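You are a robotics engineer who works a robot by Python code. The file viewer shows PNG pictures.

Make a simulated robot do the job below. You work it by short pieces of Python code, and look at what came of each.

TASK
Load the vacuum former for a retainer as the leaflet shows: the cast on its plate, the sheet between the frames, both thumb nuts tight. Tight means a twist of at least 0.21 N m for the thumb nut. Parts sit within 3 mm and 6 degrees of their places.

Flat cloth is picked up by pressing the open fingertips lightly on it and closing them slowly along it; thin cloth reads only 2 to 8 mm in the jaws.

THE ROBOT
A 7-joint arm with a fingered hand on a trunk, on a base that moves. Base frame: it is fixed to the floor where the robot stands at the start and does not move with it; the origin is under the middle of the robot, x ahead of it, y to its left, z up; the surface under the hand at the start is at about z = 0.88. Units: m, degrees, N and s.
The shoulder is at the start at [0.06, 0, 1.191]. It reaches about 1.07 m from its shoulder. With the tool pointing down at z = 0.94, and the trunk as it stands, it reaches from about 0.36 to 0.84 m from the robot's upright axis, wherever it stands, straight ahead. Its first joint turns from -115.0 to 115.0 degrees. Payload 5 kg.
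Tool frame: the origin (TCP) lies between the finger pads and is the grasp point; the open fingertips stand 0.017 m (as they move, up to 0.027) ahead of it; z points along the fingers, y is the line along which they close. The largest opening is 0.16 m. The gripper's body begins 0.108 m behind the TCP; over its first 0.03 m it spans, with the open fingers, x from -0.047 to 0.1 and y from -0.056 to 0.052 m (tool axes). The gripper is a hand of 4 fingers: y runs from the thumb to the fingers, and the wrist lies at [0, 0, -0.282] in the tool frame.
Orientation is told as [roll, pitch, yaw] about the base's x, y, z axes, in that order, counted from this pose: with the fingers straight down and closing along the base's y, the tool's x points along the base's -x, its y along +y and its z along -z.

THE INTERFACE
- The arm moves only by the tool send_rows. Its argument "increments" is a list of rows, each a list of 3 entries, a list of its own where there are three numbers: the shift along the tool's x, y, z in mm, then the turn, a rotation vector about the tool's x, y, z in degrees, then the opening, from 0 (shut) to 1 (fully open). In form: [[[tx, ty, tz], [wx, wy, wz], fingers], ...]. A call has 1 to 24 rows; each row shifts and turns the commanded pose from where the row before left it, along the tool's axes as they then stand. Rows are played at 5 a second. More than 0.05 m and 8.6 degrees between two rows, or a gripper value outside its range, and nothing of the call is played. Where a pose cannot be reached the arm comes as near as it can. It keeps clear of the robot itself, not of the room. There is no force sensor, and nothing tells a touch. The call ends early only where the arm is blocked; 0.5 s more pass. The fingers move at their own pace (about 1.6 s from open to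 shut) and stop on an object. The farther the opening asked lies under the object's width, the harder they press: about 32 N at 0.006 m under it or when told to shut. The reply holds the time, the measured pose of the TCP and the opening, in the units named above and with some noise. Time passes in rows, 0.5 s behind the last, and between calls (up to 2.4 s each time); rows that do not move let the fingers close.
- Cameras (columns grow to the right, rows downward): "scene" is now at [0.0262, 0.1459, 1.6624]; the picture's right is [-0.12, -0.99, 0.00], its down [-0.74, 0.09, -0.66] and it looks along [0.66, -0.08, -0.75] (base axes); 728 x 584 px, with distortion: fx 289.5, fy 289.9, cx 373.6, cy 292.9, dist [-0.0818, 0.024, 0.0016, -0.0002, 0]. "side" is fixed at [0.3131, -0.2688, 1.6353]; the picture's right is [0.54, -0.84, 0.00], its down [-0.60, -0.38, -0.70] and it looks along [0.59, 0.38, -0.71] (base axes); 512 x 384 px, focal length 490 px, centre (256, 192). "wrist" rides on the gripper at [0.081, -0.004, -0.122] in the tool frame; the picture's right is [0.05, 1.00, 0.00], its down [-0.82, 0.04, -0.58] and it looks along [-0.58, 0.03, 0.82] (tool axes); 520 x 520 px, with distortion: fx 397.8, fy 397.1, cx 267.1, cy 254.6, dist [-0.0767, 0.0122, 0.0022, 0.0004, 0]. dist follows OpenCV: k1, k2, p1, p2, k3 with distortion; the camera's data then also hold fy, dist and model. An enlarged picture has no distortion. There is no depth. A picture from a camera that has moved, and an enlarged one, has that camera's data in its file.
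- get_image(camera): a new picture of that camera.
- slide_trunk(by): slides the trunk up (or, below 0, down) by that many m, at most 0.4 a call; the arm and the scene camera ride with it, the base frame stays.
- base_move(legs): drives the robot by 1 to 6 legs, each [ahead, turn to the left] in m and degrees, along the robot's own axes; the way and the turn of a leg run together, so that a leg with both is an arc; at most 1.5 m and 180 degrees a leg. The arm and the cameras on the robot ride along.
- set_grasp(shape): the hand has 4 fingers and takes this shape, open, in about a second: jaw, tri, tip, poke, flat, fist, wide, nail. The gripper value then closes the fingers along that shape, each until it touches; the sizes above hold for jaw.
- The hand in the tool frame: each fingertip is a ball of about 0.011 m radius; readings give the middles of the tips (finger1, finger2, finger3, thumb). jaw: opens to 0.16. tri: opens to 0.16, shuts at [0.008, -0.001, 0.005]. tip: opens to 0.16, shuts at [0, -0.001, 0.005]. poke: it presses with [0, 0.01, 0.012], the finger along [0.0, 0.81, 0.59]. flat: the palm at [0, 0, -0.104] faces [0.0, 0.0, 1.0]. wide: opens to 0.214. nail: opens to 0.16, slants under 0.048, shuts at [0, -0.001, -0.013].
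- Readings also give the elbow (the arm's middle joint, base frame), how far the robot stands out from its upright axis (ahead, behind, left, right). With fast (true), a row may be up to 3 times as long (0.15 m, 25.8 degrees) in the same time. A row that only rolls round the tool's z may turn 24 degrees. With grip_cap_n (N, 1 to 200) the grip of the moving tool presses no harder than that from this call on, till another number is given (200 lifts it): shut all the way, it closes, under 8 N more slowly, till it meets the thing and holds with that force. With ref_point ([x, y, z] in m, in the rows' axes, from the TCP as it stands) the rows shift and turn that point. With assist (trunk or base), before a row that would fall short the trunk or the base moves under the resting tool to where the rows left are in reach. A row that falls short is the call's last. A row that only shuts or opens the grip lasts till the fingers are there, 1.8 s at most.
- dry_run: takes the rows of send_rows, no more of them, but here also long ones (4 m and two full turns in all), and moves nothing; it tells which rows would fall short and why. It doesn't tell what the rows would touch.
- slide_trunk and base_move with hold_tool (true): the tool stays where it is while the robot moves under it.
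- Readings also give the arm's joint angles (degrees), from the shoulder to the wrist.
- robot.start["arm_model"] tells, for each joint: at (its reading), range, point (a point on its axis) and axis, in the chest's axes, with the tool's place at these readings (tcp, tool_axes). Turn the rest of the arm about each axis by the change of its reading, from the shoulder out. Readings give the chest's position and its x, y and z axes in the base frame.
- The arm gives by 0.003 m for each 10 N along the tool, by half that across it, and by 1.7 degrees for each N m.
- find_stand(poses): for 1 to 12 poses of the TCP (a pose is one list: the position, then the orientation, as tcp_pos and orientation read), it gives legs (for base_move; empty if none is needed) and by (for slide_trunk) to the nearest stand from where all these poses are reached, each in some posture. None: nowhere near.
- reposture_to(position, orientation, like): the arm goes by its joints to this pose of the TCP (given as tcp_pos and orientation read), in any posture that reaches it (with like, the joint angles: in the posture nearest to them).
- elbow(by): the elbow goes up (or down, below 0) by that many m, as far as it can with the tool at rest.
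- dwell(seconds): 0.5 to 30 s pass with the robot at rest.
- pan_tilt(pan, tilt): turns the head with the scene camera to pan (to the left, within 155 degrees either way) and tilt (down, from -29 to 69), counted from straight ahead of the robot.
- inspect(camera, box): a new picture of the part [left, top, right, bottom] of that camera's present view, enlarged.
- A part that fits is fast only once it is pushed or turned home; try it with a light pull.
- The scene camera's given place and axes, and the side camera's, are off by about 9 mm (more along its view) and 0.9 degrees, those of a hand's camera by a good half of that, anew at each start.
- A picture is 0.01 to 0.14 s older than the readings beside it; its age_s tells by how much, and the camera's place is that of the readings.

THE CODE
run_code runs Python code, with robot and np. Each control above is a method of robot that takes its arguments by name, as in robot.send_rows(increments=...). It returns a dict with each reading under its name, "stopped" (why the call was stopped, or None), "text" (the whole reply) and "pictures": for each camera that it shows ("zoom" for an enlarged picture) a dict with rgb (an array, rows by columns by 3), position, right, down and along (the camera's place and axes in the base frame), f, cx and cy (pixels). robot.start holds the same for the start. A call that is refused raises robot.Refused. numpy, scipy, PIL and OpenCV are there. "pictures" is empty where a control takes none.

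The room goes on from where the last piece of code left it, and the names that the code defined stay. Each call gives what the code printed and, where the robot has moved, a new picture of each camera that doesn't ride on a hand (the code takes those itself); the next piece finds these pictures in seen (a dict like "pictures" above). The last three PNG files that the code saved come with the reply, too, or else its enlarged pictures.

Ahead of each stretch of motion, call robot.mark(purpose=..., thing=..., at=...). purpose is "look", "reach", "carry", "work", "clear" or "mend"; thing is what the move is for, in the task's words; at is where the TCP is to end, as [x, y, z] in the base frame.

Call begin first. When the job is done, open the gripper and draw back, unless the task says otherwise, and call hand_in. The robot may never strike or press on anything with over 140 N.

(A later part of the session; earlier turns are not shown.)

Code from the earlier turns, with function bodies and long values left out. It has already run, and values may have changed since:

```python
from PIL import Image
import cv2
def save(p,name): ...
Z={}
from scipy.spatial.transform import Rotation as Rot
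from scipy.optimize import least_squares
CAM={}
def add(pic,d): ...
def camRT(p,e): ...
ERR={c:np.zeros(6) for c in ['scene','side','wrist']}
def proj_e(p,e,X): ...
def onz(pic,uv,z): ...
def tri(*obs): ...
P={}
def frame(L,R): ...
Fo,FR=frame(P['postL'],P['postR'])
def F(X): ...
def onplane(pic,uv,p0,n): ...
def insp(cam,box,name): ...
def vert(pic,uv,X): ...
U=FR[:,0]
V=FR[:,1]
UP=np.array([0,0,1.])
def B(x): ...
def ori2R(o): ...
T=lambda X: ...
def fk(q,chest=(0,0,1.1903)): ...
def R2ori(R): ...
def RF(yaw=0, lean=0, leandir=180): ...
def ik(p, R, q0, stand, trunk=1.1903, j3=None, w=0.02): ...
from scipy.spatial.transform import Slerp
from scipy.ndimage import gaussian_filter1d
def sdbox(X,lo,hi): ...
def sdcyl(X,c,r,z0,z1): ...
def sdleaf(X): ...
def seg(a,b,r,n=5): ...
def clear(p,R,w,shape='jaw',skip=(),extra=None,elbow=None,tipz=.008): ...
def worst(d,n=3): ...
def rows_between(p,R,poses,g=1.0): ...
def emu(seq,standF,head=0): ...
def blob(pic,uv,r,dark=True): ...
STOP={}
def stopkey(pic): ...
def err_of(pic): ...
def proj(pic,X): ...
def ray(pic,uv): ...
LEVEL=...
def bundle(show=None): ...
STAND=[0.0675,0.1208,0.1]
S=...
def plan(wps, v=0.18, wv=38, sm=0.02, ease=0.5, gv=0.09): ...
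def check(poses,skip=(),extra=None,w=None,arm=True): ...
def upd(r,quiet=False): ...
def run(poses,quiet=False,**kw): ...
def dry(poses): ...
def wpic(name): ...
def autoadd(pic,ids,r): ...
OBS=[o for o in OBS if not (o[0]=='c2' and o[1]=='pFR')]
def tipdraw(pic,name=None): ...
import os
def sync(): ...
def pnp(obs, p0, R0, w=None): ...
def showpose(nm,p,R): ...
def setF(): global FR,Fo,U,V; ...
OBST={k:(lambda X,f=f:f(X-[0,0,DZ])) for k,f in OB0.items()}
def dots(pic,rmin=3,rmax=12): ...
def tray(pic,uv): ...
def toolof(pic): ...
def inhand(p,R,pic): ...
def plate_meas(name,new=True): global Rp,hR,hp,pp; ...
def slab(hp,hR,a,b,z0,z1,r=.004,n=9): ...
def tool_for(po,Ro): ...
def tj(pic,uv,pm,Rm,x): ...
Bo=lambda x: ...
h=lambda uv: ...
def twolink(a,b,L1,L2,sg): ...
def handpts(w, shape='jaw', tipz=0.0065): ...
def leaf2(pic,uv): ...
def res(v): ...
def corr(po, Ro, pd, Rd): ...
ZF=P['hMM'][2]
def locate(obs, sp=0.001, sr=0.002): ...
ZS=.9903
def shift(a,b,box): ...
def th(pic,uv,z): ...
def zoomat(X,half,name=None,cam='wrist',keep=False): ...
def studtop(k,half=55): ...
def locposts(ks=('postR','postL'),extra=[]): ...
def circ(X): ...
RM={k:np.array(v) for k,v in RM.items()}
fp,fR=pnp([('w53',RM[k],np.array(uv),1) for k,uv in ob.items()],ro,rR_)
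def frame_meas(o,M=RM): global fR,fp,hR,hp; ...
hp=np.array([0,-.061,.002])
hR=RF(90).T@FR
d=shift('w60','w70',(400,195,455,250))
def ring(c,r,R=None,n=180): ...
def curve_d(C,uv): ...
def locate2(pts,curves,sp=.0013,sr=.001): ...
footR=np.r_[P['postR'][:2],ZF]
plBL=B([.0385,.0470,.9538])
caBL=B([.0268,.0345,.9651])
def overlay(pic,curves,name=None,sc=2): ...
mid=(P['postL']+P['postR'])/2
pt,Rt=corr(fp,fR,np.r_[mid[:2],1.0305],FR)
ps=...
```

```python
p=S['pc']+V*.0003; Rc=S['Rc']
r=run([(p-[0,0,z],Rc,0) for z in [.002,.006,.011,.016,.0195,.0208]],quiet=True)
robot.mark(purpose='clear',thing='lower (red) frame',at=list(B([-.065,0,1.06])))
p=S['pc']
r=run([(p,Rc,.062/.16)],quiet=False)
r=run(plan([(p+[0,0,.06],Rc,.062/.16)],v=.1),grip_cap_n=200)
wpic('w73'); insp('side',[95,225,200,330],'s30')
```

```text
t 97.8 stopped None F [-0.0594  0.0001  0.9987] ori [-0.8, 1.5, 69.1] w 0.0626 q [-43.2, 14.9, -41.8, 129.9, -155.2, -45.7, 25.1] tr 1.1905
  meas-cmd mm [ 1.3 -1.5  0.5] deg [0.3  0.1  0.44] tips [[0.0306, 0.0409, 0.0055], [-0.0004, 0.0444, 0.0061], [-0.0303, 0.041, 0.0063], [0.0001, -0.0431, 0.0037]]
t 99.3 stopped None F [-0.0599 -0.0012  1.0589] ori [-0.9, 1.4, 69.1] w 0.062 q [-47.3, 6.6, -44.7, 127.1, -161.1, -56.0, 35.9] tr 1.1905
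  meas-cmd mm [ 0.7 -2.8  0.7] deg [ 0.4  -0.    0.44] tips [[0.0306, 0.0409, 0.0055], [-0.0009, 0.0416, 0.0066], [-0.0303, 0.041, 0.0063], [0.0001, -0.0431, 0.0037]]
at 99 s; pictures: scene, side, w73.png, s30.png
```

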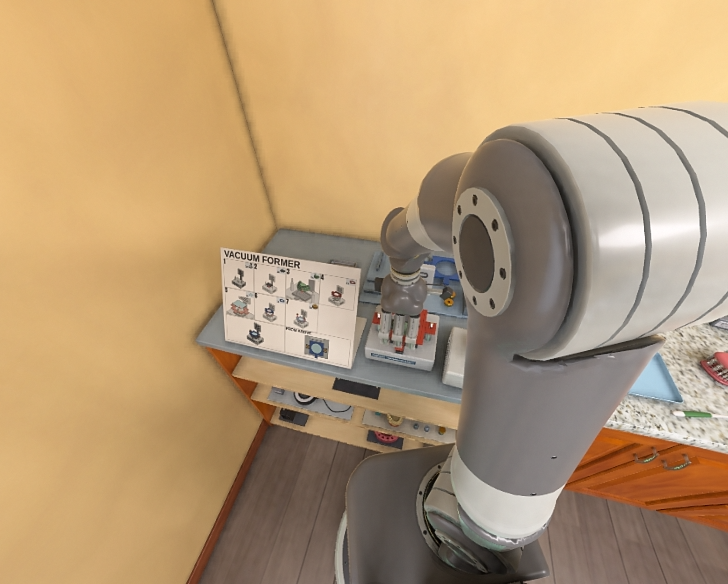

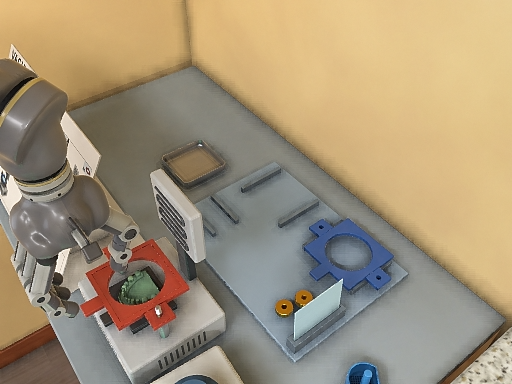

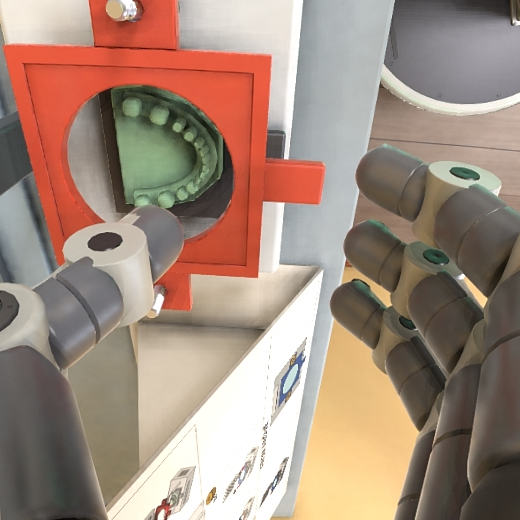

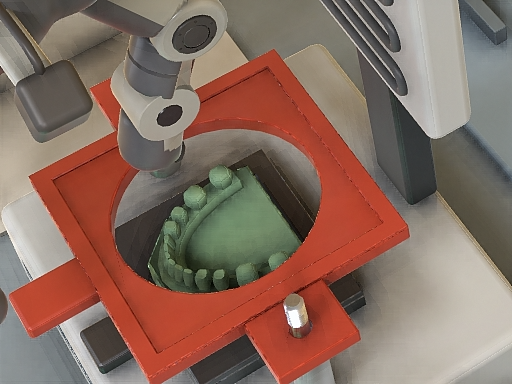

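```python
insp('wrist',[0,0,330,330],'w74')
locposts(('postR',))
o=[('s30',RM[k],np.array(uv,float),1.5) for k,uv in dict(rBL=(272,48),qBL=(267,65),rBR=(408,226),qBR=(384,223),rFR=(148,372),qFR=(157,351),rFL=(29,176),qFL=(53,180)).items()]
o+=[('w73',RM[k],np.array(uv,float),.8) for k,uv in dict(rFR=(271,57),qFR=(254,72),rBR=(4,47),qBR=(24,63),rFL=(258,277),qFL=(247,265)).items()]
REDp,REDR=pnp(o,B([0,0,.9968]),FR); print(F(REDp),Rot.from_matrix(FR.T@REDR).as_rotvec(degrees=True))
zs=P['shB'][2]
print('sheet',[F(onz('s6',p,zs)) for p in [(179,174),(183,177),(393,20),(397,22)]])
print('slot',F(tri(('c3',(461,479)),('w2',(163,83)),('s2',(142,322)))),'holder',F(tri(('c3',(436,487)),('w2',(196,58)),('s2',(126,316)))))
print('cup',F(tri(('full_scene',(460,294)),('w0',(64,176)))),[F(onz('w0',p,.92)) for p in [(39,172),(91,175),(65,153),(66,199)]])
insp('side',[330,335,400,384],'s31')
```

```text
postR iou 0.98 at [264.5  56.4] pred [263.2  77.3]
stop fix mm(F) [0.25 1.3  0.13] deg [ 0.05 -0.01  0.02] res [-0.1  0.2]
 pnp rms 1.28 sd mm [0.2  0.2  0.41] deg [0.32 0.6  0.14]
[0.0005 0.0006 0.9979] [-0.1163  0.2269  0.1553]
sheet [array([ 0.1667, -0.1862,  0.9882]), array([ 0.167 , -0.1879,  0.9882]), array([ 0.2657, -0.1838,  0.9882]), array([ 0.2662, -0.1853,  0.9882])]
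slot [ 0.1654 -0.1897  0.9138] holder [ 0.155  -0.1802  0.914 ]
cup [ 0.2056 -0.2986  0.9162] [array([ 0.2087, -0.3241,  0.92  ]), array([ 0.1878, -0.2662,  0.92  ]), array([ 0.1729, -0.2989,  0.92  ]), array([ 0.2316, -0.2887,  0.92  ])]
at 99 s; pictures: w74.png, s31.png
```

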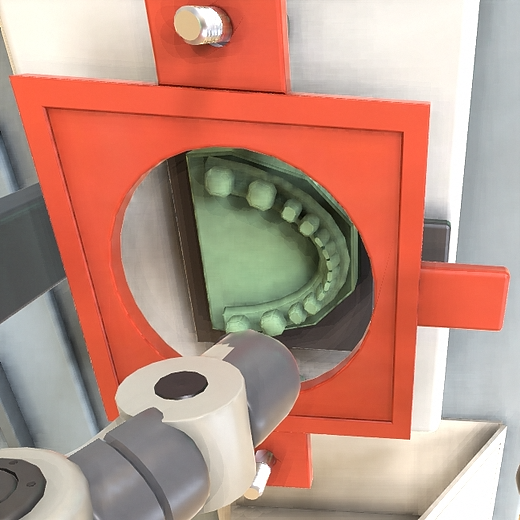

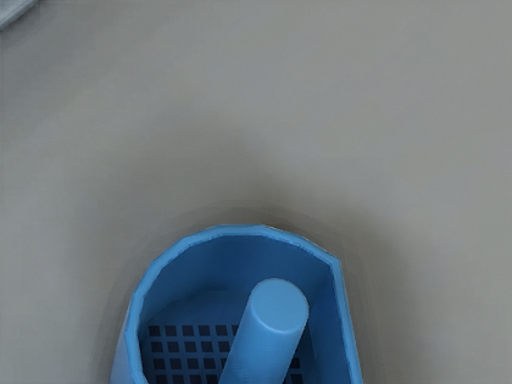

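```python
X=tri(('s31',(279,304)),('w0',(53,186))); print('stem top',F(X),proj('s31',X),proj('w0',X),proj('full_scene',X))
print('rim corner',F(tri(('s31',(338,262)),('w0',(50,203)))))
OBST['red']=lambda X:np.minimum(np.minimum(sdbox(X,[-.059,-.059,.991],[.059,.059,.999]),sdbox(X,[-.018,-.089,.991],[.018,.089,.998])),sdbox(X,[-.089,-.011,.991],[0,.011,.998]))
OBST['cup']=lambda X_:np.minimum(sdcyl(X_,[.203,-.296],.033,.8,.925),sdcyl(X_,F(X)[:2],.008,.8,X[2]+.003))
OBST['blue']=lambda X:sdbox(X,[.272,-.2,.88],[.422,-.022,.911])
OBST['sheet']=lambda X:sdbox(X,[.1665,-.1875,.8],[.2665,-.184,.9885])
OBST['holder']=lambda X:sdbox(X,[.155,-.2,.8],[.277,-.177,.914])
S['shape']='tip'
for al in [50,55,60]:
    Rg=RF(90+1.4,al,270+1.4); pg=B([.2164,-.1858,.9712])-Rg@np.array([0,0,.005])
    q,e,pts=ik(pg,Rg,np.array([30,60,-20,70,-90,-100,-10.]),STAND,1.19,j3=-20)
    print(al,q.round(),e.round(1),worst(clear(pg,Rg,.125,'tip',elbow=pts[3]),5))
```

```text
stem top [ 0.2136 -0.3022  0.9304] [[278.5166 304.9991]] [[ 52.9987 186.1916]] [[461.5557 289.9506]]
rim corner [ 0.2319 -0.3022  0.9333]
50 [  30.   59.  -20.   70.  -85. -107.  -13.] 0.0 sheet:12 pot:21 holder:46 blue:47 cup:51
55 [  32.   62.  -20.   67.  -79. -113.  -12.] 0.0 sheet:12 pot:21 cup:40 holder:46 blue:47
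60 [  33.   65.  -20.   65.  -72. -119.   -9.] 0.0 sheet:12 pot:21 cup:28 holder:46 blue:47
at 99 s; pictures: none, as the robot has not moved
```

```python
AL=54
Rg=RF(90+1.4,AL,270+1.4); pg=B([.2164,-.1858,.9712])-Rg@np.array([0,0,.005])
pre=pg-Rg[:,2]*.04
robot.mark(purpose='reach',thing='sheet',at=list(pg))
r=robot.set_grasp(shape='tip'); S['g']=1.0; upd(r)
ps=plan([(B([-.055,-.04,1.11]),RF(90,6,270),.9),(B([-.02,-.16,1.13]),RF(90,22,270),.8),(B([.15,-.215,1.10]),RF(91,45,270),.8),(pre+[0,0,.035],Rg,.8),(pre,Rg,.8)],v=[.2,.2,.2,.18,.1],wv=32)
_=check(ps); dry(ps)
```

```text
t 100.2 stopped None F [-0.0598 -0.001   1.0585] ori [-1.0, 1.5, 69.1] w 0.1599 q [-47.3, 6.8, -44.7, 127.0, -161.0, -56.1, 35.8] tr 1.1905
  meas-cmd mm [ 0.8 -2.6  0.3] deg [ 0.3  -0.1   0.44] tips [[0.0299, 0.1171, -0.0092], [0.0, 0.0904, 0.0075], [-0.0303, 0.1164, -0.0077], [-0.0003, -0.0893, 0.0059]]
17 rows; clear heater:25 coil:26 sheet:27 pot:30 column:38 | ik err 0.0 [  23.   68.  -45.   64.  -48. -136.    0.]
every row is in reach
at 100 s; pictures: scene, side
```

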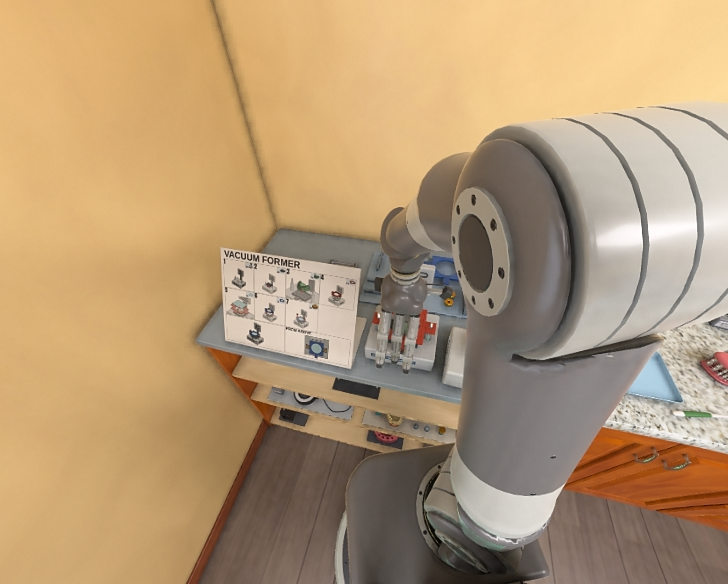

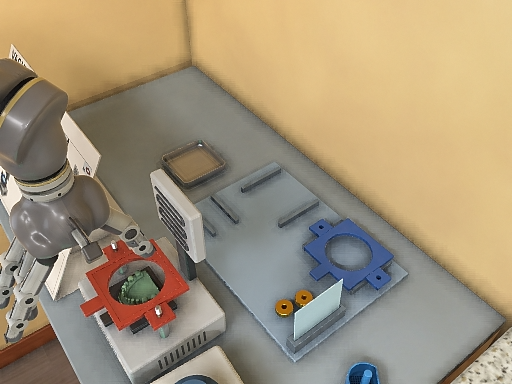

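```python
r=run(ps); wpic('w75'); insp('side',[255,235,400,370],'s32')
```

```text
t 104.0 stopped None F [ 0.2197 -0.2237  0.9968] ori [-0.1, -54.3, 70.8] w 0.129 q [32.6, 63.0, -24.1, 63.0, -73.8, -120.4, -6.5] tr 1.1905
  meas-cmd mm [ 2.4 -1.5 -0.9] deg [ 0.3  -0.05  0.15] tips [[0.0306, 0.1229, -0.0126], [0.0006, 0.0745, 0.0057], [-0.0301, 0.1255, -0.0148], [0.0, -0.0772, 0.0036]]
at 104 s; pictures: scene, side, w75.png, s32.png
```

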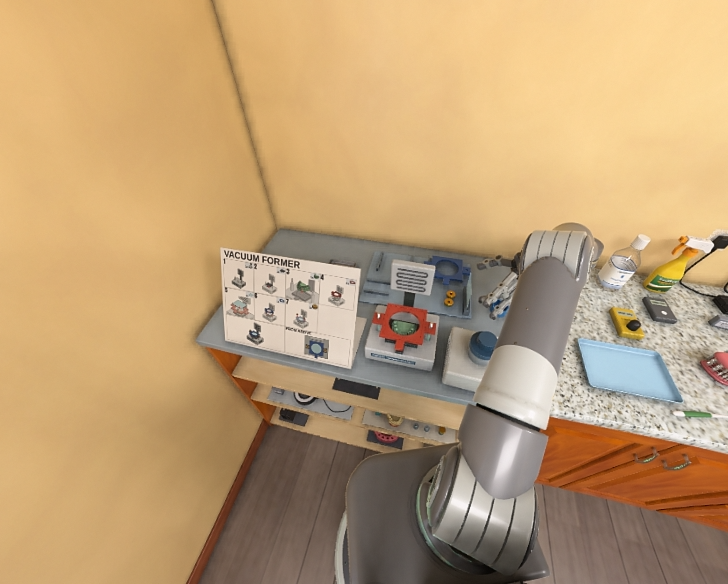

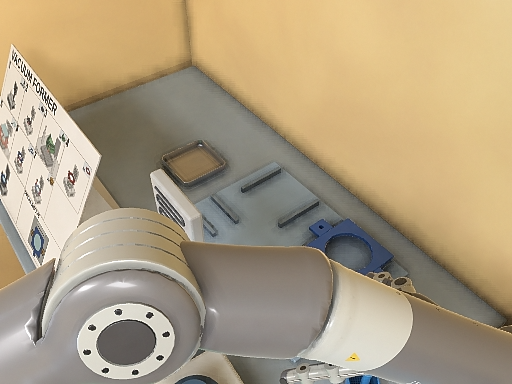

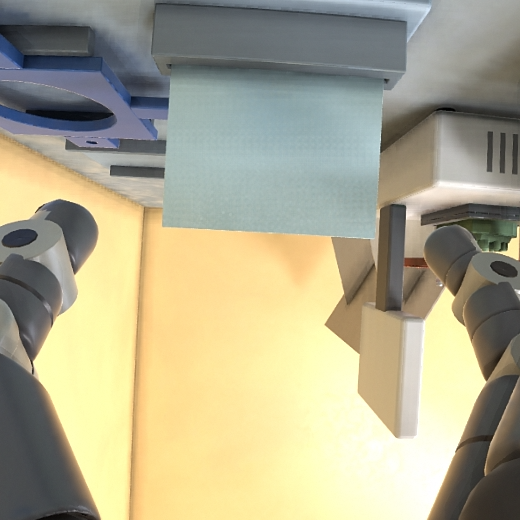

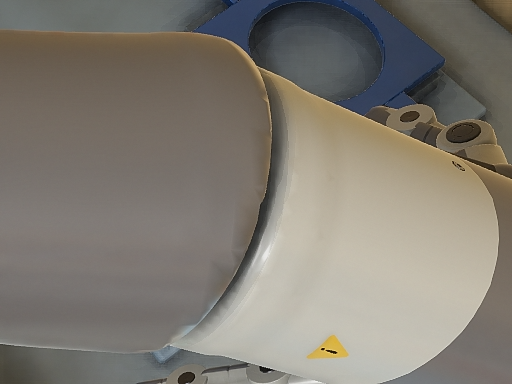

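```python
insp('wrist',[140,30,410,260],'w76'); insp('wrist',[350,90,520,300],'w77'); insp('scene',[440,245,525,325],'c8')
```

```text
at 104 s; pictures: w76.png, w77.png, c8.png
```

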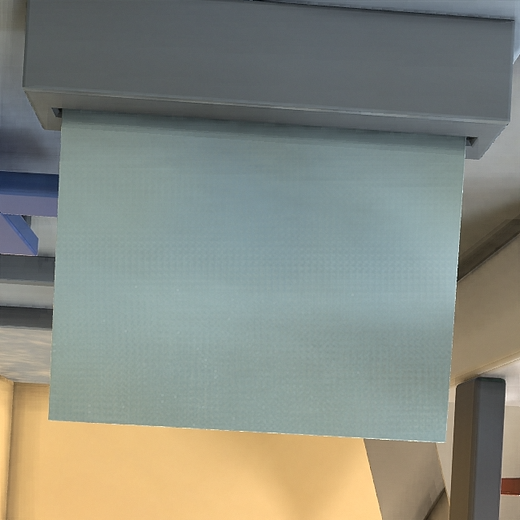

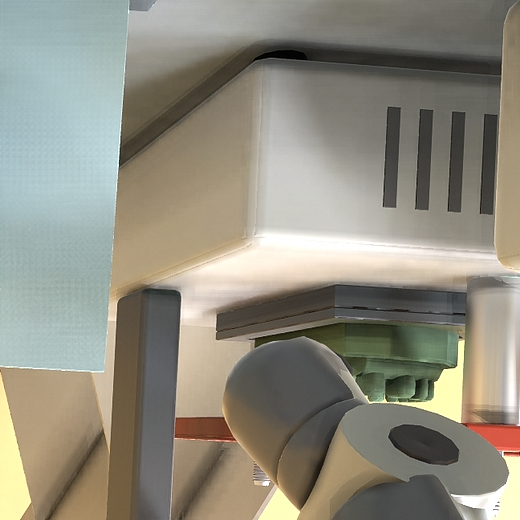

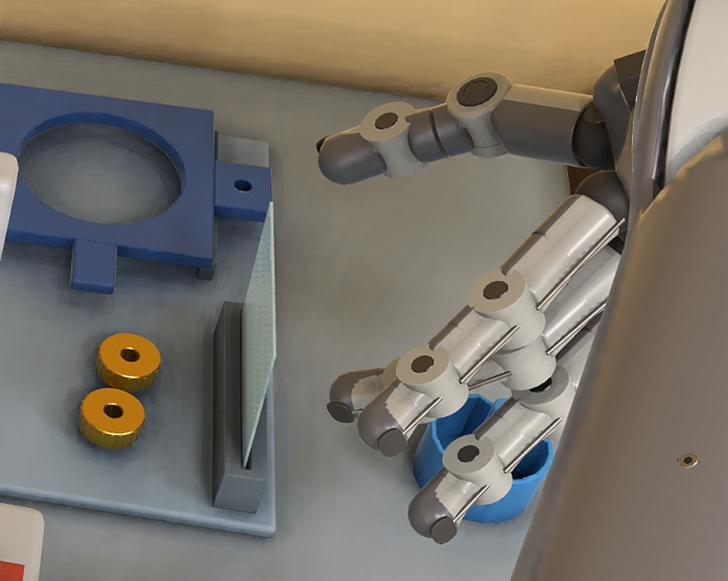

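```python
add('w76',dict(sB=(49,419.5),sF=(444,442))); add('c8',dict(sB=(273,203),sF=(275,361),nutF=(130,355),nutN=(113,411),bR=(242,186),bBR=(213,110),bFR=(211,257)))
add('s6',dict(sB=(397,22),sF=(183,177),nutN=(126,142),nutF=(215,100))); add('c3',dict(sB=(502,185)))
add('w77',dict(plBR=(335,308))); add('w51',dict(plBR=(39,123))); add('s27',dict(plBR=(369,228)))
add('w26',{}); 
LEVEL.append(['sB','sF'])
import inspect as _i
src_fix=dict(STOP)
def bundle(show=None,sp=.0012,sr=.001):
    ids=[k for k in dict.fromkeys(o[1] for o in OBS) if sum(o[1]==k for o in OBS)>1]
    X0=np.array([P[k] if k in P else tri(*[(o[0],o[2]) for o in OBS if o[1]==k]) for k in ids])
    cams=list(ERR); sig={'scene':(.006,.009),'side':(.006,.009),'wrist':(.003,.005)}
    pics=list(dict.fromkeys(o[0] for o in OBS)); stops=list(dict.fromkeys(stopkey(p) for p in pics if CAM[p]!='side'))
    G={p:([ids.index(o[1]) for o in OBS if o[0]==p and o[1] in ids],np.array([o[2] for o in OBS if o[0]==p and o[1] in ids]),np.array([.35 if o[1][0] in 'hd' else 1.2 for o in OBS if o[0]==p and o[1] in ids])) for p in pics}
    n0=18+6*len(stops); SK={p:stopkey(p) for p in pics}; LV=[[ids.index(k) for k in L if k in ids] for L in LEVEL]
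    def res(v):
        E={c:v[6*i:6*i+6] for i,c in enumerate(cams)}; S_={k:v[18+6*i:24+6*i] for i,k in enumerate(stops)}; X=v[n0:].reshape(-1,3); r=[]
        for p in pics:
            ii,uv,sg=G[p]
            if len(ii): r.append(((proj_e(Z[p],E[CAM[p]]+S_.get(SK[p],0),X[ii])-uv)/sg[:,None]).ravel())
        for c in cams: r.append(E[c][:3]/sig[c][0]); r.append(E[c][3:]/sig[c][1])
        for k in stops: r.append(S_[k][:3]/sp); r.append(S_[k][3:]/sr)
        for L in LV:
            if len(L)>1: r.append((X[L,2]-X[L,2].mean())/.0003)
        r.append([(X[ids.index('hMM'),2]-ZF)/.001])
        return np.concatenate(r)
    s=least_squares(res,np.r_[np.concatenate([ERR[c] for c in cams]),np.concatenate([STOP.get(k,np.zeros(6)) for k in stops]),X0.ravel()],loss='soft_l1',f_scale=2,x_scale=0.001,max_nfev=20)
    for i,c in enumerate(cams): ERR[c]=s.x[6*i:6*i+6]
    for i,k in enumerate(stops): STOP[k]=s.x[18+6*i:24+6*i]
    for k,x in zip(ids,s.x[n0:].reshape(-1,3)): P[k]=x
    C=np.linalg.inv(s.jac.T@s.jac); sd=np.sqrt(np.diag(C))
    for i,c in enumerate(cams): print(c,ERR[c][:3]*1000,np.degrees(ERR[c][3:]),'sd',(sd[6*i:6*i+3]*1000).round(1))
    for k in stops: print(' stop',k[0],(STOP[k][:3]*1000).round(2),np.degrees(STOP[k][3:]).round(2))
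    for j,k in enumerate(ids):
        if show is None or k in show: print(k,F(P[k]),'sd',(sd[n0+3*j:n0+3*j+3]*1000).round(1),[round(float(np.linalg.norm(proj(o[0],P[k])[0]-o[2])),1) for o in OBS if o[1]==k])
SAVE=(dict(P),{k:v.copy() for k,v in ERR.items()},dict(STOP))
bundle(['postL','postR','hMM','sB','sF','plBR','nutN','nutF','bL','bR','rL','rR'])
print('W',np.linalg.norm(P['sB']-P['sF']))
```

```text
scene [ 0.4236 -0.473   9.8111] [ 1.0428 -0.217   0.3346] sd [2.3 2.2 2.9]
side [-6.2985  0.2612 -1.9118] [-0.0102  0.0905 -0.1924] sd [2.3 1.9 2.4]
wrist [ 1.8457 -1.757  -2.2393] [ 0.3528 -0.1414 -0.5469] sd [1.3 1.1 1.2]
 stop scene [-0.27  0.6   0.19] [ 0.01 -0.   -0.01]
 stop wrist [-0.23  0.25  0.31] [ 0.01  0.01 -0.02]
 stop wrist [ 0.13  1.3  -0.2 ] [-0.01  0.01 -0.  ]
 stop wrist [ 0.45 -0.88 -0.07] [ 0.01 -0.01  0.01]
 stop wrist [ 0.23  0.16 -0.26] [-0.    0.01 -0.01]
 stop wrist [0.48 0.87 0.38] [-0.01  0.01  0.01]
 stop wrist [-1.12 -1.17 -0.19] [ 0.   -0.03 -0.  ]
 stop scene [ 0.29 -0.62  0.12] [-0.01 -0.    0.01]
 stop wrist [ 0.24 -0.81 -0.3 ] [0.01 0.   0.  ]
postL [-0.0002  0.0725  1.0208] sd [1.2 1.1 1. ] [1.0, 0.7, 1.7, 1.1, 0.2]
postR [-0.0006 -0.0753  1.0208] sd [1.2 1.1 1.1] [0.2, 0.2, 0.5, 0.1]
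hMM [-0.0005 -0.0012  0.9439] sd [1.1 1.  0.9] [0.0, 0.1, 0.0, 0.0]
bL [ 0.3601 -0.0391  0.911 ] sd [1.8 1.5 1.3] [1.0, 1.4, 0.2]
bR [ 0.363  -0.1873  0.911 ] sd [1.8 1.6 1.3] [0.4, 1.0, 0.5, 0.2]
nutF [ 0.2322 -0.1367  0.9062] sd [1.5 1.3 1.3] [0.4, 0.1, 1.0, 1.1, 0.3]
nutN [ 0.1933 -0.1308  0.9061] sd [1.4 1.2 1.3] [0.7, 0.3, 0.3, 1.0, 0.4]
rR [0.3623 0.0118 0.911 ] sd [1.7 1.4 1.3] [0.6, 0.8, 0.9]
rL [0.3593 0.1599 0.9109] sd [1.8 1.5 1.3] [0.6, 1.6, 0.3, 0.6, 0.5]
sB [ 0.2655 -0.1865  0.9879] sd [1.5 1.4 1.2] [0.5, 1.4, 0.4, 2.4]
sF [ 0.1662 -0.1883  0.9877] sd [1.3 1.3 1.2] [1.1, 4.1, 0.8]
plBR [ 0.0385 -0.0479  0.9508] sd [1.3 1.2 1.4] [0.9, 0.3, 1.0]
W 0.09925984857654817
at 104 s; pictures: none, as the robot has not moved
```

```python
setF(); ZF=P['hMM'][2]
from scipy.ndimage import map_coordinates
def edgepts(pic,a,b,n=14,w=7):
    im=Z[pic]['rgb'].astype(float); a=np.array(a,float);b=np.array(b,float); d=(b-a)/np.linalg.norm(b-a); nn=np.array([-d[1],d[0]]); out=[]
    for s in np.linspace(.06,.94,n):
        t=np.arange(-w,w+.01,.25); pr=0
        for k in [-2,-1,0,1,2]:
            q=a+(b-a)*s+d*k+t[:,None]*nn; pr=pr+np.array([map_coordinates(im[...,c],[q[:,1],q[:,0]],order=1) for c in range(3)]).T
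        g=np.linalg.norm(gaussian_filter1d(pr,3,axis=0,order=1),axis=1); g[:4]=0;g[-4:]=0
        out.append(a+(b-a)*s+t[g.argmax()]*nn)
    return np.array(out)
WS=.0996
def sheet_fit(edges,p0,R0,prior=None):
    # sheet frame: x along the long way from the gripped edge, y across, z normal; edges: (pic,A,B,pts)
    def res(v):
        R=Rot.from_rotvec(v[3:]).as_matrix()@R0; r=[]
        for pic,A,B_,pts in edges:
            L=proj(pic,np.array([A,B_])@R.T+p0+v[:3]); e=L[1]-L[0]; e/=np.linalg.norm(e); r+=list(((pts-L[0])@[-e[1],e[0]])/.5)
        if prior: r+=list(prior(p0+v[:3],R))
        return np.array(r)
    s=least_squares(res,np.zeros(6),x_scale=.001,loss='soft_l1'); sd=np.sqrt(np.diag(np.linalg.inv(s.jac.T@s.jac)))
    print(' fit rms',np.sqrt((s.fun**2).mean()).round(2),'sd',(sd[:3]*1000).round(2),np.degrees(sd[3:]).round(2))
    return p0+s.x[:3],Rot.from_rotvec(s.x[3:]).as_matrix()@R0
hs=WS/2
R0=np.array([-UP,-U,np.cross(-UP,-U)]).T; print('normal',R0[:,2]@FR)
p0=(P['sB']+P['sF'])/2-[0,0,hs]
E=[('w76',[-hs,-hs,0],[hs,-hs,0],edgepts('w76',(49,419),(62,111))),('w76',[-hs,hs,0],[hs,hs,0],edgepts('w76',(444,442),(466,138))),('w76',[-hs,-hs,0],[-hs,hs,0],edgepts('w76',(49,419),(444,442)))]
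sp_,sR=sheet_fit(E,p0,R0,prior=lambda p,R:[R[2,1]/.002])
for nm,m in [('topB',[-hs,-hs,0]),('topF',[-hs,hs,0]),('botB',[hs,-hs,0]),('botF',[hs,hs,0])]: print(nm,F(sR@m+sp_))
print('slot by scene/side',F(tri(('c8',(246,467)),('s6',(174,296)))), F(tri(('c3',(461,479)),('w2',(163,83)),('s2',(142,322)))))
a,Ra=toolof('w76'); print('tool',F(a),'pm',F(S['pm']))
cur_=[]
for t,rr in zip(S['r']['fingertips'],[.011,.011,.011,.013]):
    X=a+Ra@np.array(t); R_,c=camRT(Z['c8'],err_of('c8')); d=(X-c)/np.linalg.norm(X-c); e1=np.cross(d,UP);e1/=np.linalg.norm(e1); cur_.append(ring(X,rr,np.array([e1,np.cross(d,e1),d]).T,30))
cs_=np.array([[-hs,-hs,0],[-hs,hs,0],[hs*.5,hs,0]])@sR.T+sp_
cur_+=[np.linspace(cs_[0],cs_[1],15),np.linspace(cs_[1],cs_[2],15)]
overlay('c8',cur_)
```

```text
F origin [0.5743 0.1221 0.    ] -20.983652379498505 top 0.9438692542599991 posts [0.0001 0.0737 1.0208] [ 0.0001 -0.0741  1.0208] pins [0.0262 0.036  0.95  ] [ 0.0262 -0.0361  0.95  ]
normal [-0.  1.  0.]
 fit rms 0.78 sd [0.52 0.19 0.05] [0.28 0.12 1.91]
topB [ 0.2665 -0.1851  0.9879]
topF [ 0.1669 -0.1855  0.9879]
botB [ 0.2665 -0.1918  0.8885]
botF [ 0.1669 -0.1922  0.8885]
slot by scene/side [ 0.166  -0.1908  0.9139] [ 0.1652 -0.1894  0.9145]
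tool [ 0.2211 -0.2212  0.9973] pm [ 0.2207 -0.2219  0.9968]
at 104 s; pictures: c8_o.png
```

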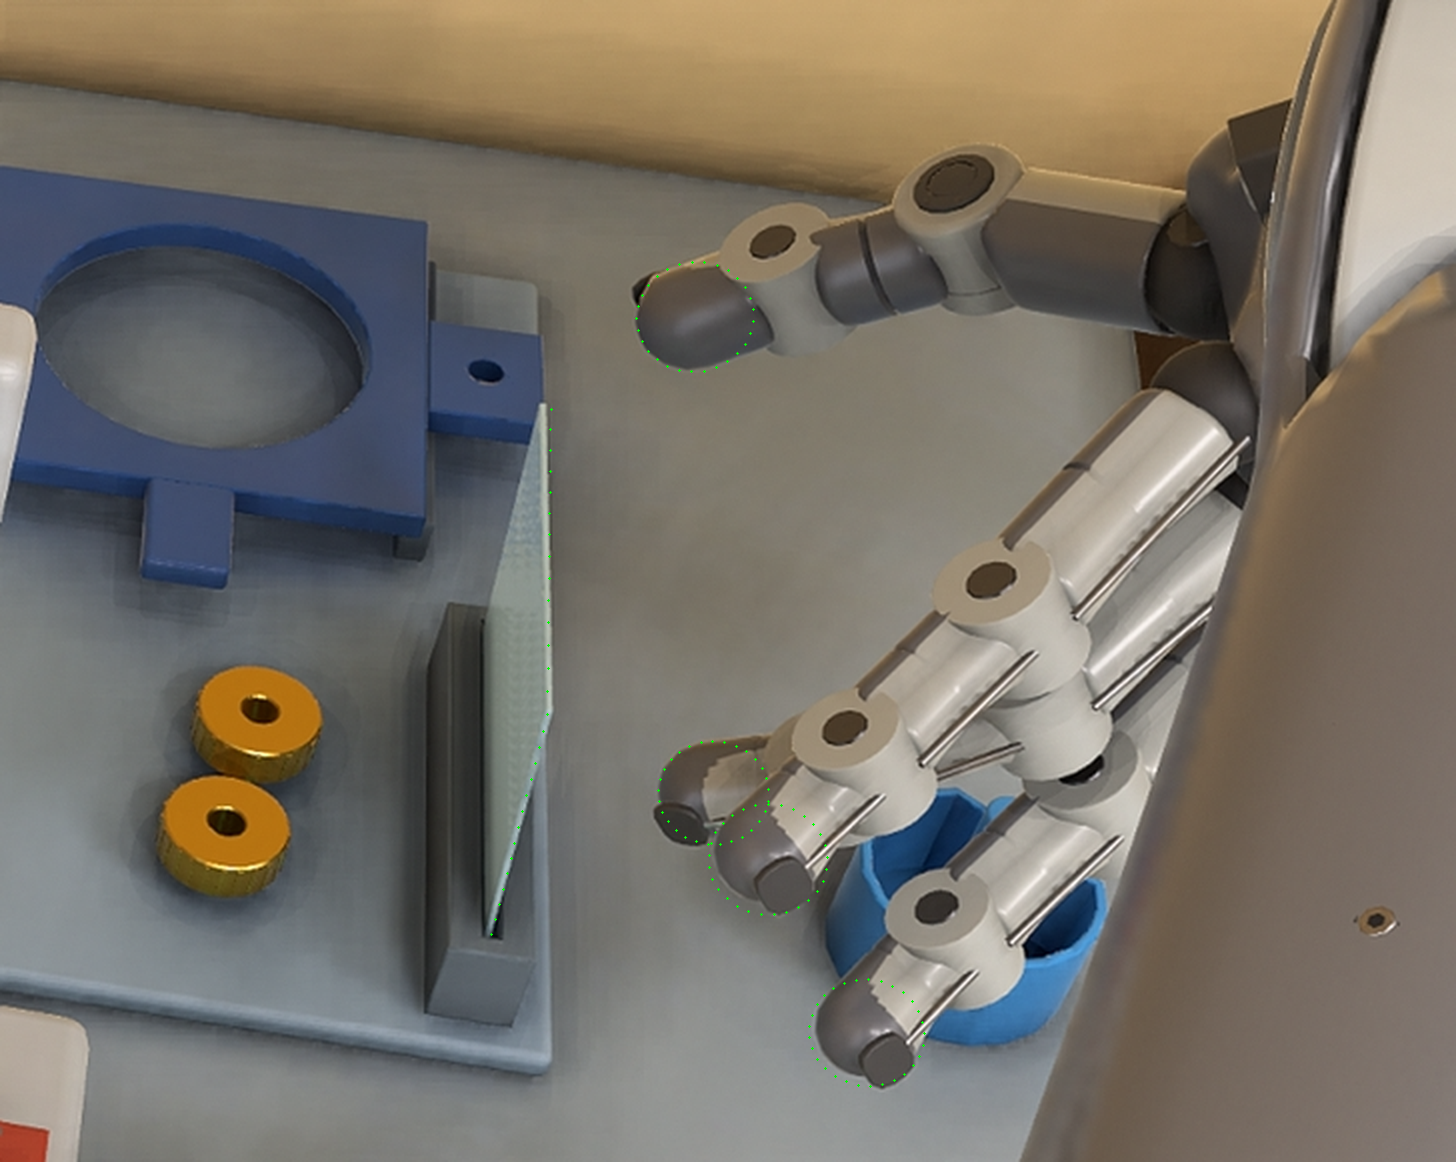

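```python
ya=np.radians(1.0); eu=np.array([np.cos(ya),np.sin(ya),0])
gF=np.array([.2167,-.1846,.971]); 
bf=np.array([0,.061,.0060]); bt=np.array([0,-.063,.0038]); bm_=(bf+bt)/2
Rg=RF(90+1.0,AL,270+1.0)
l=Rg@(bt-bf); l/=np.linalg.norm(l); D=Rot.align_vectors([FR@eu],[l])[0].as_matrix(); Rg=D@Rg
pg=B(gF)-Rg@bm_
print(F(pg+Rg@bf),F(pg+Rg@bt))
def corr_tool(pic,pd,Rd):
    a,Ra=toolof(pic); return corr(a,Ra,pd,Rd)
pt,Rt=corr_tool('w76',pg,Rg)
ps=plan([(pt,Rt,.118/.16)],v=.06); 
r=run(ps); insp('wrist',[60,0,460,330],'w78'); insp('scene',[440,245,525,325],'c9')
def tiprings(pic,wp):
    a,Ra=toolof(wp); out=[]
    for t,rr in zip(S['r']['fingertips'],[.011,.011,.011,.013]):
        X=a+Ra@np.array(t); R_,c=camRT(Z[pic],err_of(pic)); d=(X-c)/np.linalg.norm(X-c); e1=np.cross(d,UP);e1/=np.linalg.norm(e1); out.append(ring(X,rr,np.array([e1,np.cross(d,e1),d]).T,30))
    return out
```

```text
[ 0.1547 -0.1857  0.971 ] [ 0.2787 -0.1835  0.971 ]
t 105.7 stopped None F [ 0.2163 -0.1888  0.9743] ori [1.5, -54.1, 69.9] w 0.1176 q [28.0, 63.7, -26.7, 66.9, -72.6, -117.8, -9.7] tr 1.1919
  meas-cmd mm [ 3.1 -1.   0. ] deg [0.38 0.13 0.32] tips [[0.0295, 0.1255, -0.0153], [-0.0002, 0.0702, 0.0061], [-0.0301, 0.1235, -0.0144], [0.0007, -0.0721, 0.0044]]
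at 106 s; pictures: scene, side, w78.png, c9.png
```

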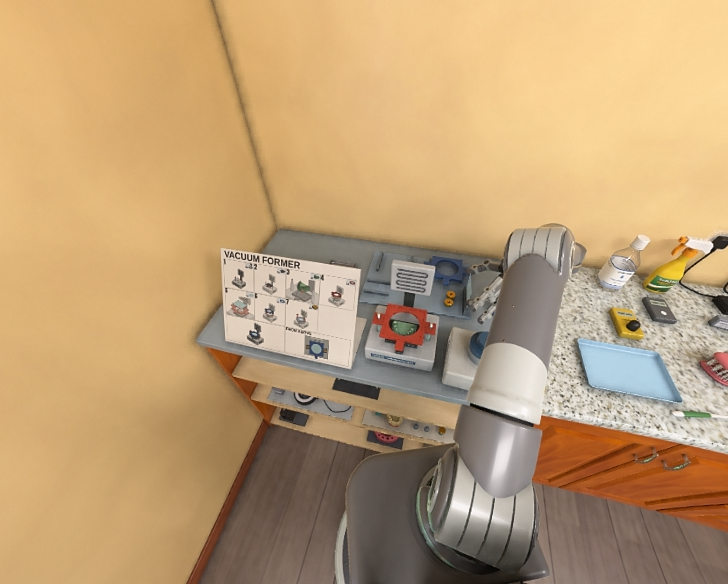

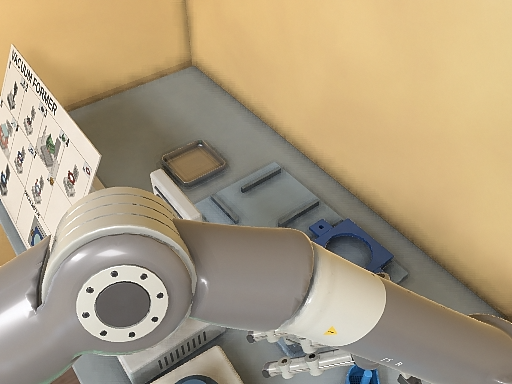

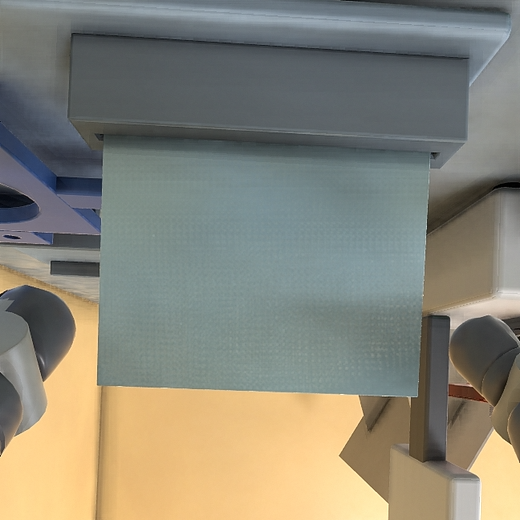

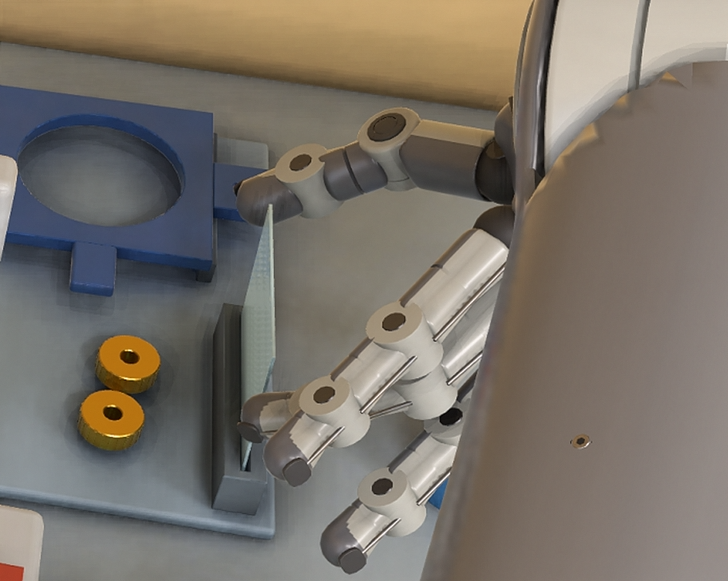

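```python
E=[('w78',[-hs,-hs,0],[hs,-hs,0],edgepts('w78',(98,385),(104,137))),('w78',[-hs,hs,0],[hs,hs,0],edgepts('w78',(417,396),(430,155))),('w78',[-hs,-hs,0],[-hs,hs,0],edgepts('w78',(98,385),(417,396)))]
sp2,sR2=sheet_fit(E,sp_,sR,prior=lambda p,R:[R[2,1]/.002,(np.arctan2(-R[:,1]@V,-R[:,1]@U)-ya)/.005])
a,Ra=toolof('w78')
for i in [1,3]: print('tip in sheet (right face z=0, +z is left)',(a+Ra@np.array(S['r']['fingertips'][i])-sp2)@sR2)
# scene: ball centres read from the outline, against the sheet's corners
def circfit(pts): return circ(np.array(pts,float))
cT,rT=circfit([(237,200),(241,186),(252,176),(241,215),(252,224),(262,226)]); cF,rF=circfit([(241,418),(245,403),(256,394),(268,391)])
print(cT,rT,cF,rF)
sBc=onplane('c9',(273,205),B([.2665,0,0]),U); sFc=onplane('c9',(274.5,363),B([.1669,0,0]),U); print(F(sBc),F(sFc))
print('thumb',F(onplane('c9',cT,B([.2167+.072,0,0]),U)),'finger',F(onplane('c9',cF,B([.2167-.070,0,0]),U)))
overlay('c9',tiprings('c9','w78'))
```

```text
fit rms 0.48 sd [0.11 0.11 0.05] [0.26 0.11 0.31]
tip in sheet (right face z=0, +z is left) [-0.0344  0.0712  0.0015]
tip in sheet (right face z=0, +z is left) [-0.0329 -0.0711  0.002 ]
[262.9274 200.0373] 26.206008821619353 [267.3437 417.5386] 26.42108645347245
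[ 0.2665 -0.1843  0.9878] [ 0.1669 -0.1869  0.9848]
thumb [ 0.2887 -0.1833  0.9704] finger [ 0.1467 -0.1874  0.971 ]
at 106 s; pictures: c9_o.png
```

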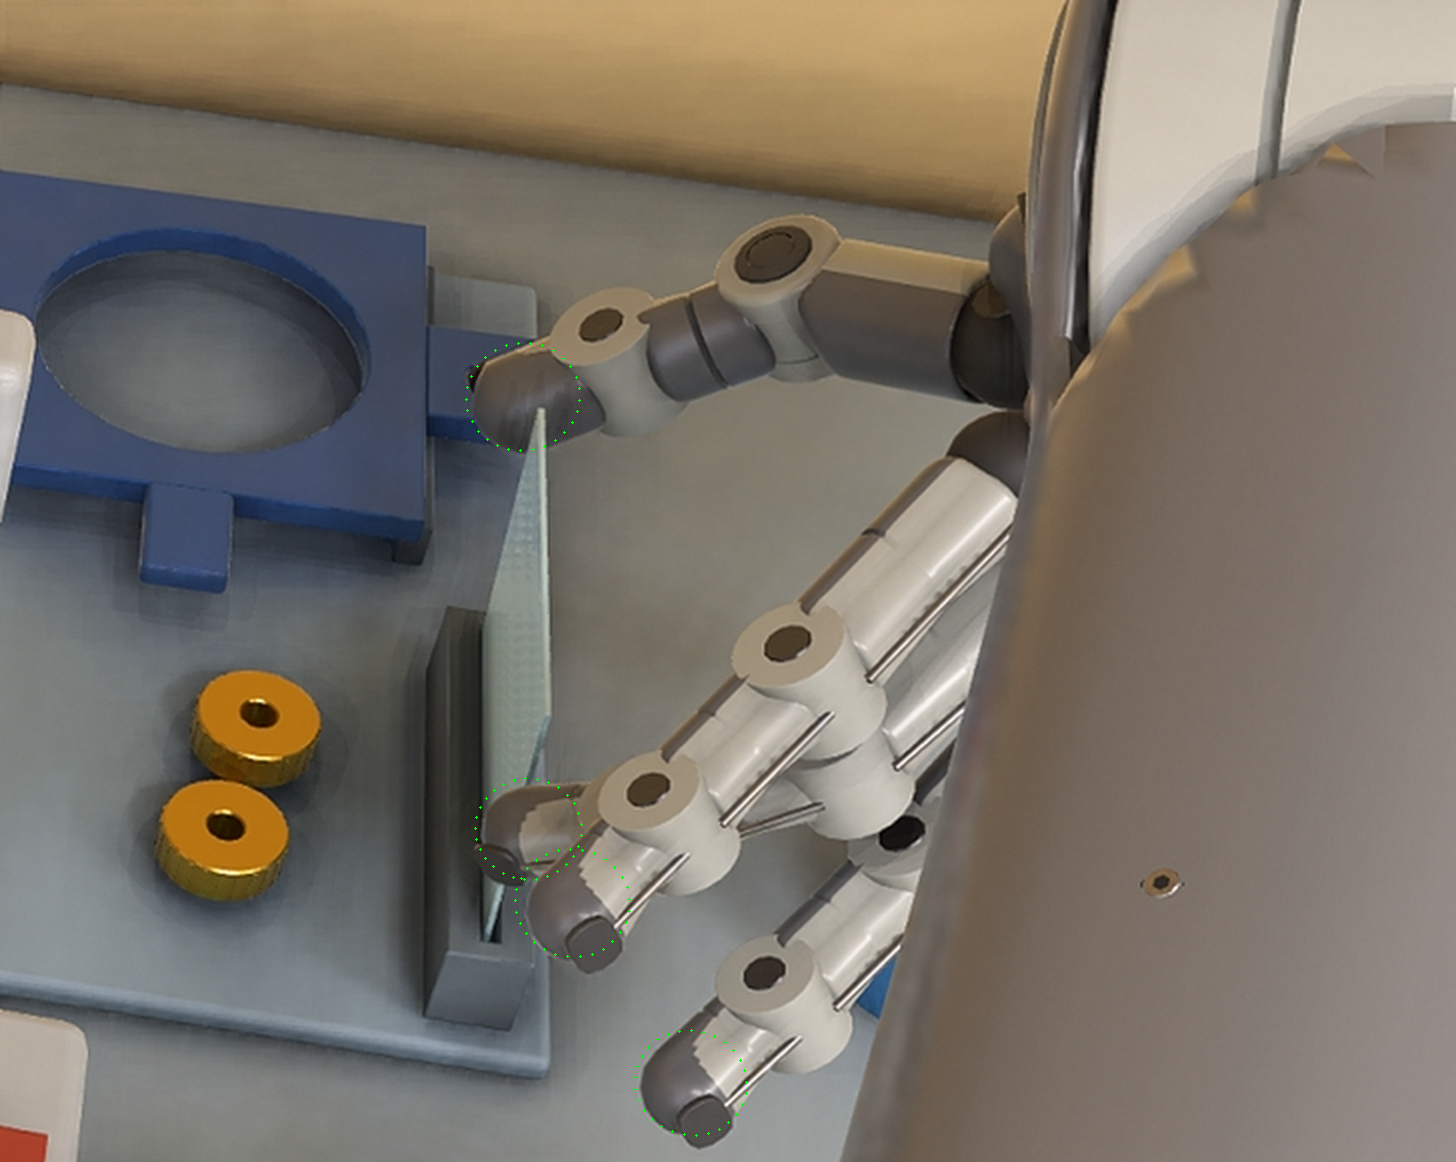

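```python
p=S['pc']; Rc=S['Rc']
r=run([(p,Rc,0)]*5,grip_cap_n=12)
insp('wrist',[60,0,460,330],'w79')
robot.mark(purpose='carry',thing='sheet',at=list(B([-.033,0,1.015])))
up=-sR2[:,0]
r=run([(p+up*z,Rc,0) for z in [.002,.007,.015,.025,.034,.039]])
insp('wrist',[60,0,460,330],'w80'); insp('scene',[440,245,525,325],'c10')
```

```text
t 108.3 stopped None F [ 0.2162 -0.1888  0.9743] ori [1.5, -54.0, 69.9] w 0.092 q [28.0, 63.7, -26.8, 67.1, -72.5, -117.7, -9.8] tr 1.1919
  meas-cmd mm [ 3. -1.  0.] deg [0.28 0.13 0.32] tips [[0.0301, 0.1007, 0.0024], [0.0, 0.0554, 0.0063], [-0.0299, 0.0964, 0.004], [0.0001, -0.0619, 0.0044]]
t 109.9 stopped None F [ 0.2146 -0.1872  1.0119] ori [1.6, -54.1, 69.9] w 0.0887 q [28.0, 59.8, -26.1, 67.9, -73.3, -119.3, -6.6] tr 1.1918
  meas-cmd mm [ 1.5 -1.5 -1.3] deg [0.38 0.19 0.4 ] tips [[0.0298, 0.0952, 0.003], [0.0002, 0.0436, 0.006], [-0.0299, 0.0939, 0.0045], [0.0003, -0.0521, 0.0034]]
at 110 s; pictures: scene, side, w79.png, w80.png, c10.png
```

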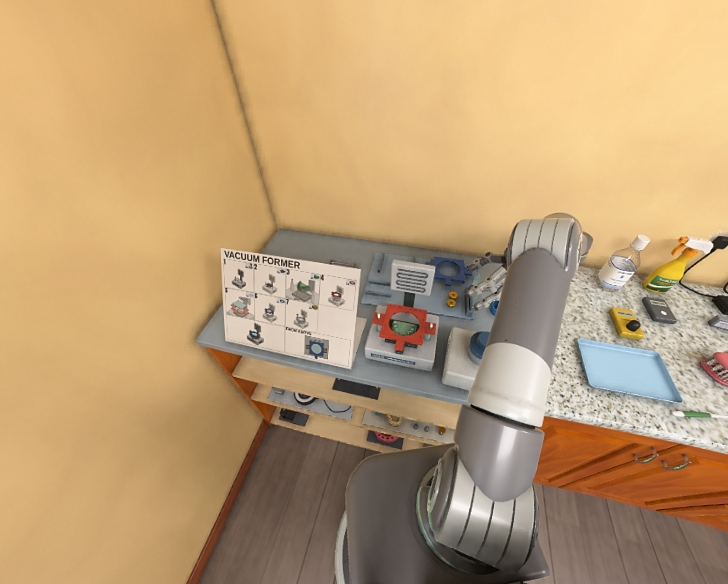

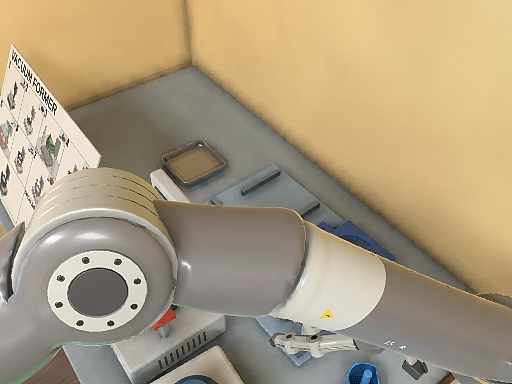

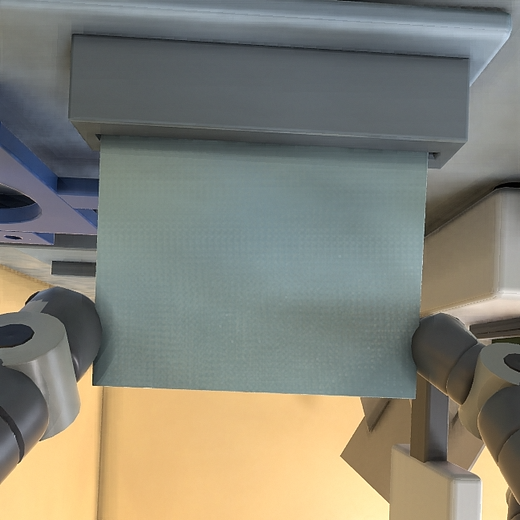

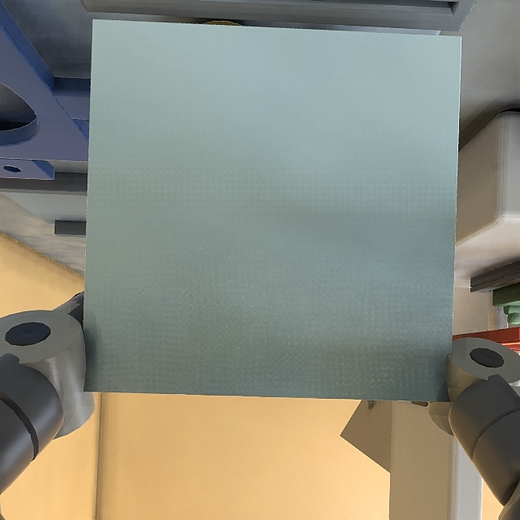

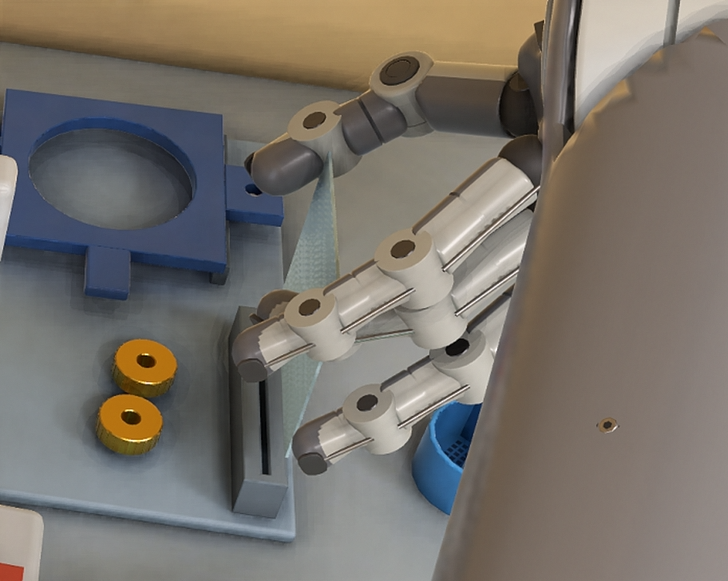

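```python
insp('wrist',[60,0,460,330],'w81')
print(robot.dry_run(increments=[[[0,0,0],[0,0,0],0]])['text'])
def sheet_meas(pic,c,w=7):
    # c: pixel corners: gripped-thumb, gripped-finger, far-finger, far-thumb
    global sp2,sR2,hp,hR
    M=[[-hs,-hs,0],[-hs,hs,0],[hs,hs,0],[hs,-hs,0]]; a,Ra=toolof(pic)
    p0,R0=pnp([(pic,np.array(m),np.array(uv,float),1) for m,uv in zip(M,c)],a+Ra@hp,Ra@hR)
    E=[(pic,M[i],M[(i+1)%4],edgepts(pic,c[i],c[(i+1)%4],w=w)) for i in range(4)]
    sp2,sR2=sheet_fit(E,p0,R0); hp,hR=inhand(sp2,sR2,pic)
    print('sheet',F(sp2),'corners',[F(sR2@m+sp2) for m in M]); print(' in hand',hp,'\n',hR)
    for i in [1,3]: print(' tip in sheet',(np.array(S['r']['fingertips'][i])-hp)@hR)
hp,hR=inhand(sp2,sR2,'w78'); print('before',hp,hR)
sheet_meas('w80',[(83,391),(447,401),(461,37),(92,19)])
print(np.abs(Z['w80']['rgb'].astype(float)-Z['w81']['rgb']).mean())
insp('wrist',[0,190,170,370],'w82'); insp('wrist',[350,200,520,380],'w83')
```

```text
every row is in reach
fingertips at the last pose, as now bent (base frame): [[0.614, -0.112, 0.988], [0.669, -0.111, 1.01], [0.627, -0.079, 1.036], [0.759, -0.143, 1.01]]
before [ 0.0295 -0.0014  0.022 ] [[ 0.8401  0.0007 -0.5425]
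 [-0.0119  0.9998 -0.0171]
 [ 0.5424  0.0208  0.8399]]
 pnp rms 0.16 sd mm [0.2  0.27 0.18] deg [0.36 0.17 0.37]
 fit rms 2.49 sd [0.1  0.1  0.05] [0.19 0.08 0.3 ]
sheet [ 0.2151 -0.2032  0.9763] corners [array([ 0.2645, -0.1983,  1.0263]), array([ 0.1651, -0.2048,  1.0259]), array([ 0.1658, -0.2081,  0.9263]), array([ 0.2651, -0.2016,  0.9268])]
 in hand [ 0.0397 -0.0003  0.0074] 
 [[ 0.8285  0.0341 -0.5589]
 [-0.0211  0.9993  0.0297]
 [ 0.5595 -0.0128  0.8287]]
 tip in sheet [-0.0344  0.0425  0.0222]
 tip in sheet [-0.0338 -0.0531  0.0171]
8.778804240631164
at 110 s; pictures: scene, side, w81.png, w82.png, w83.png
```

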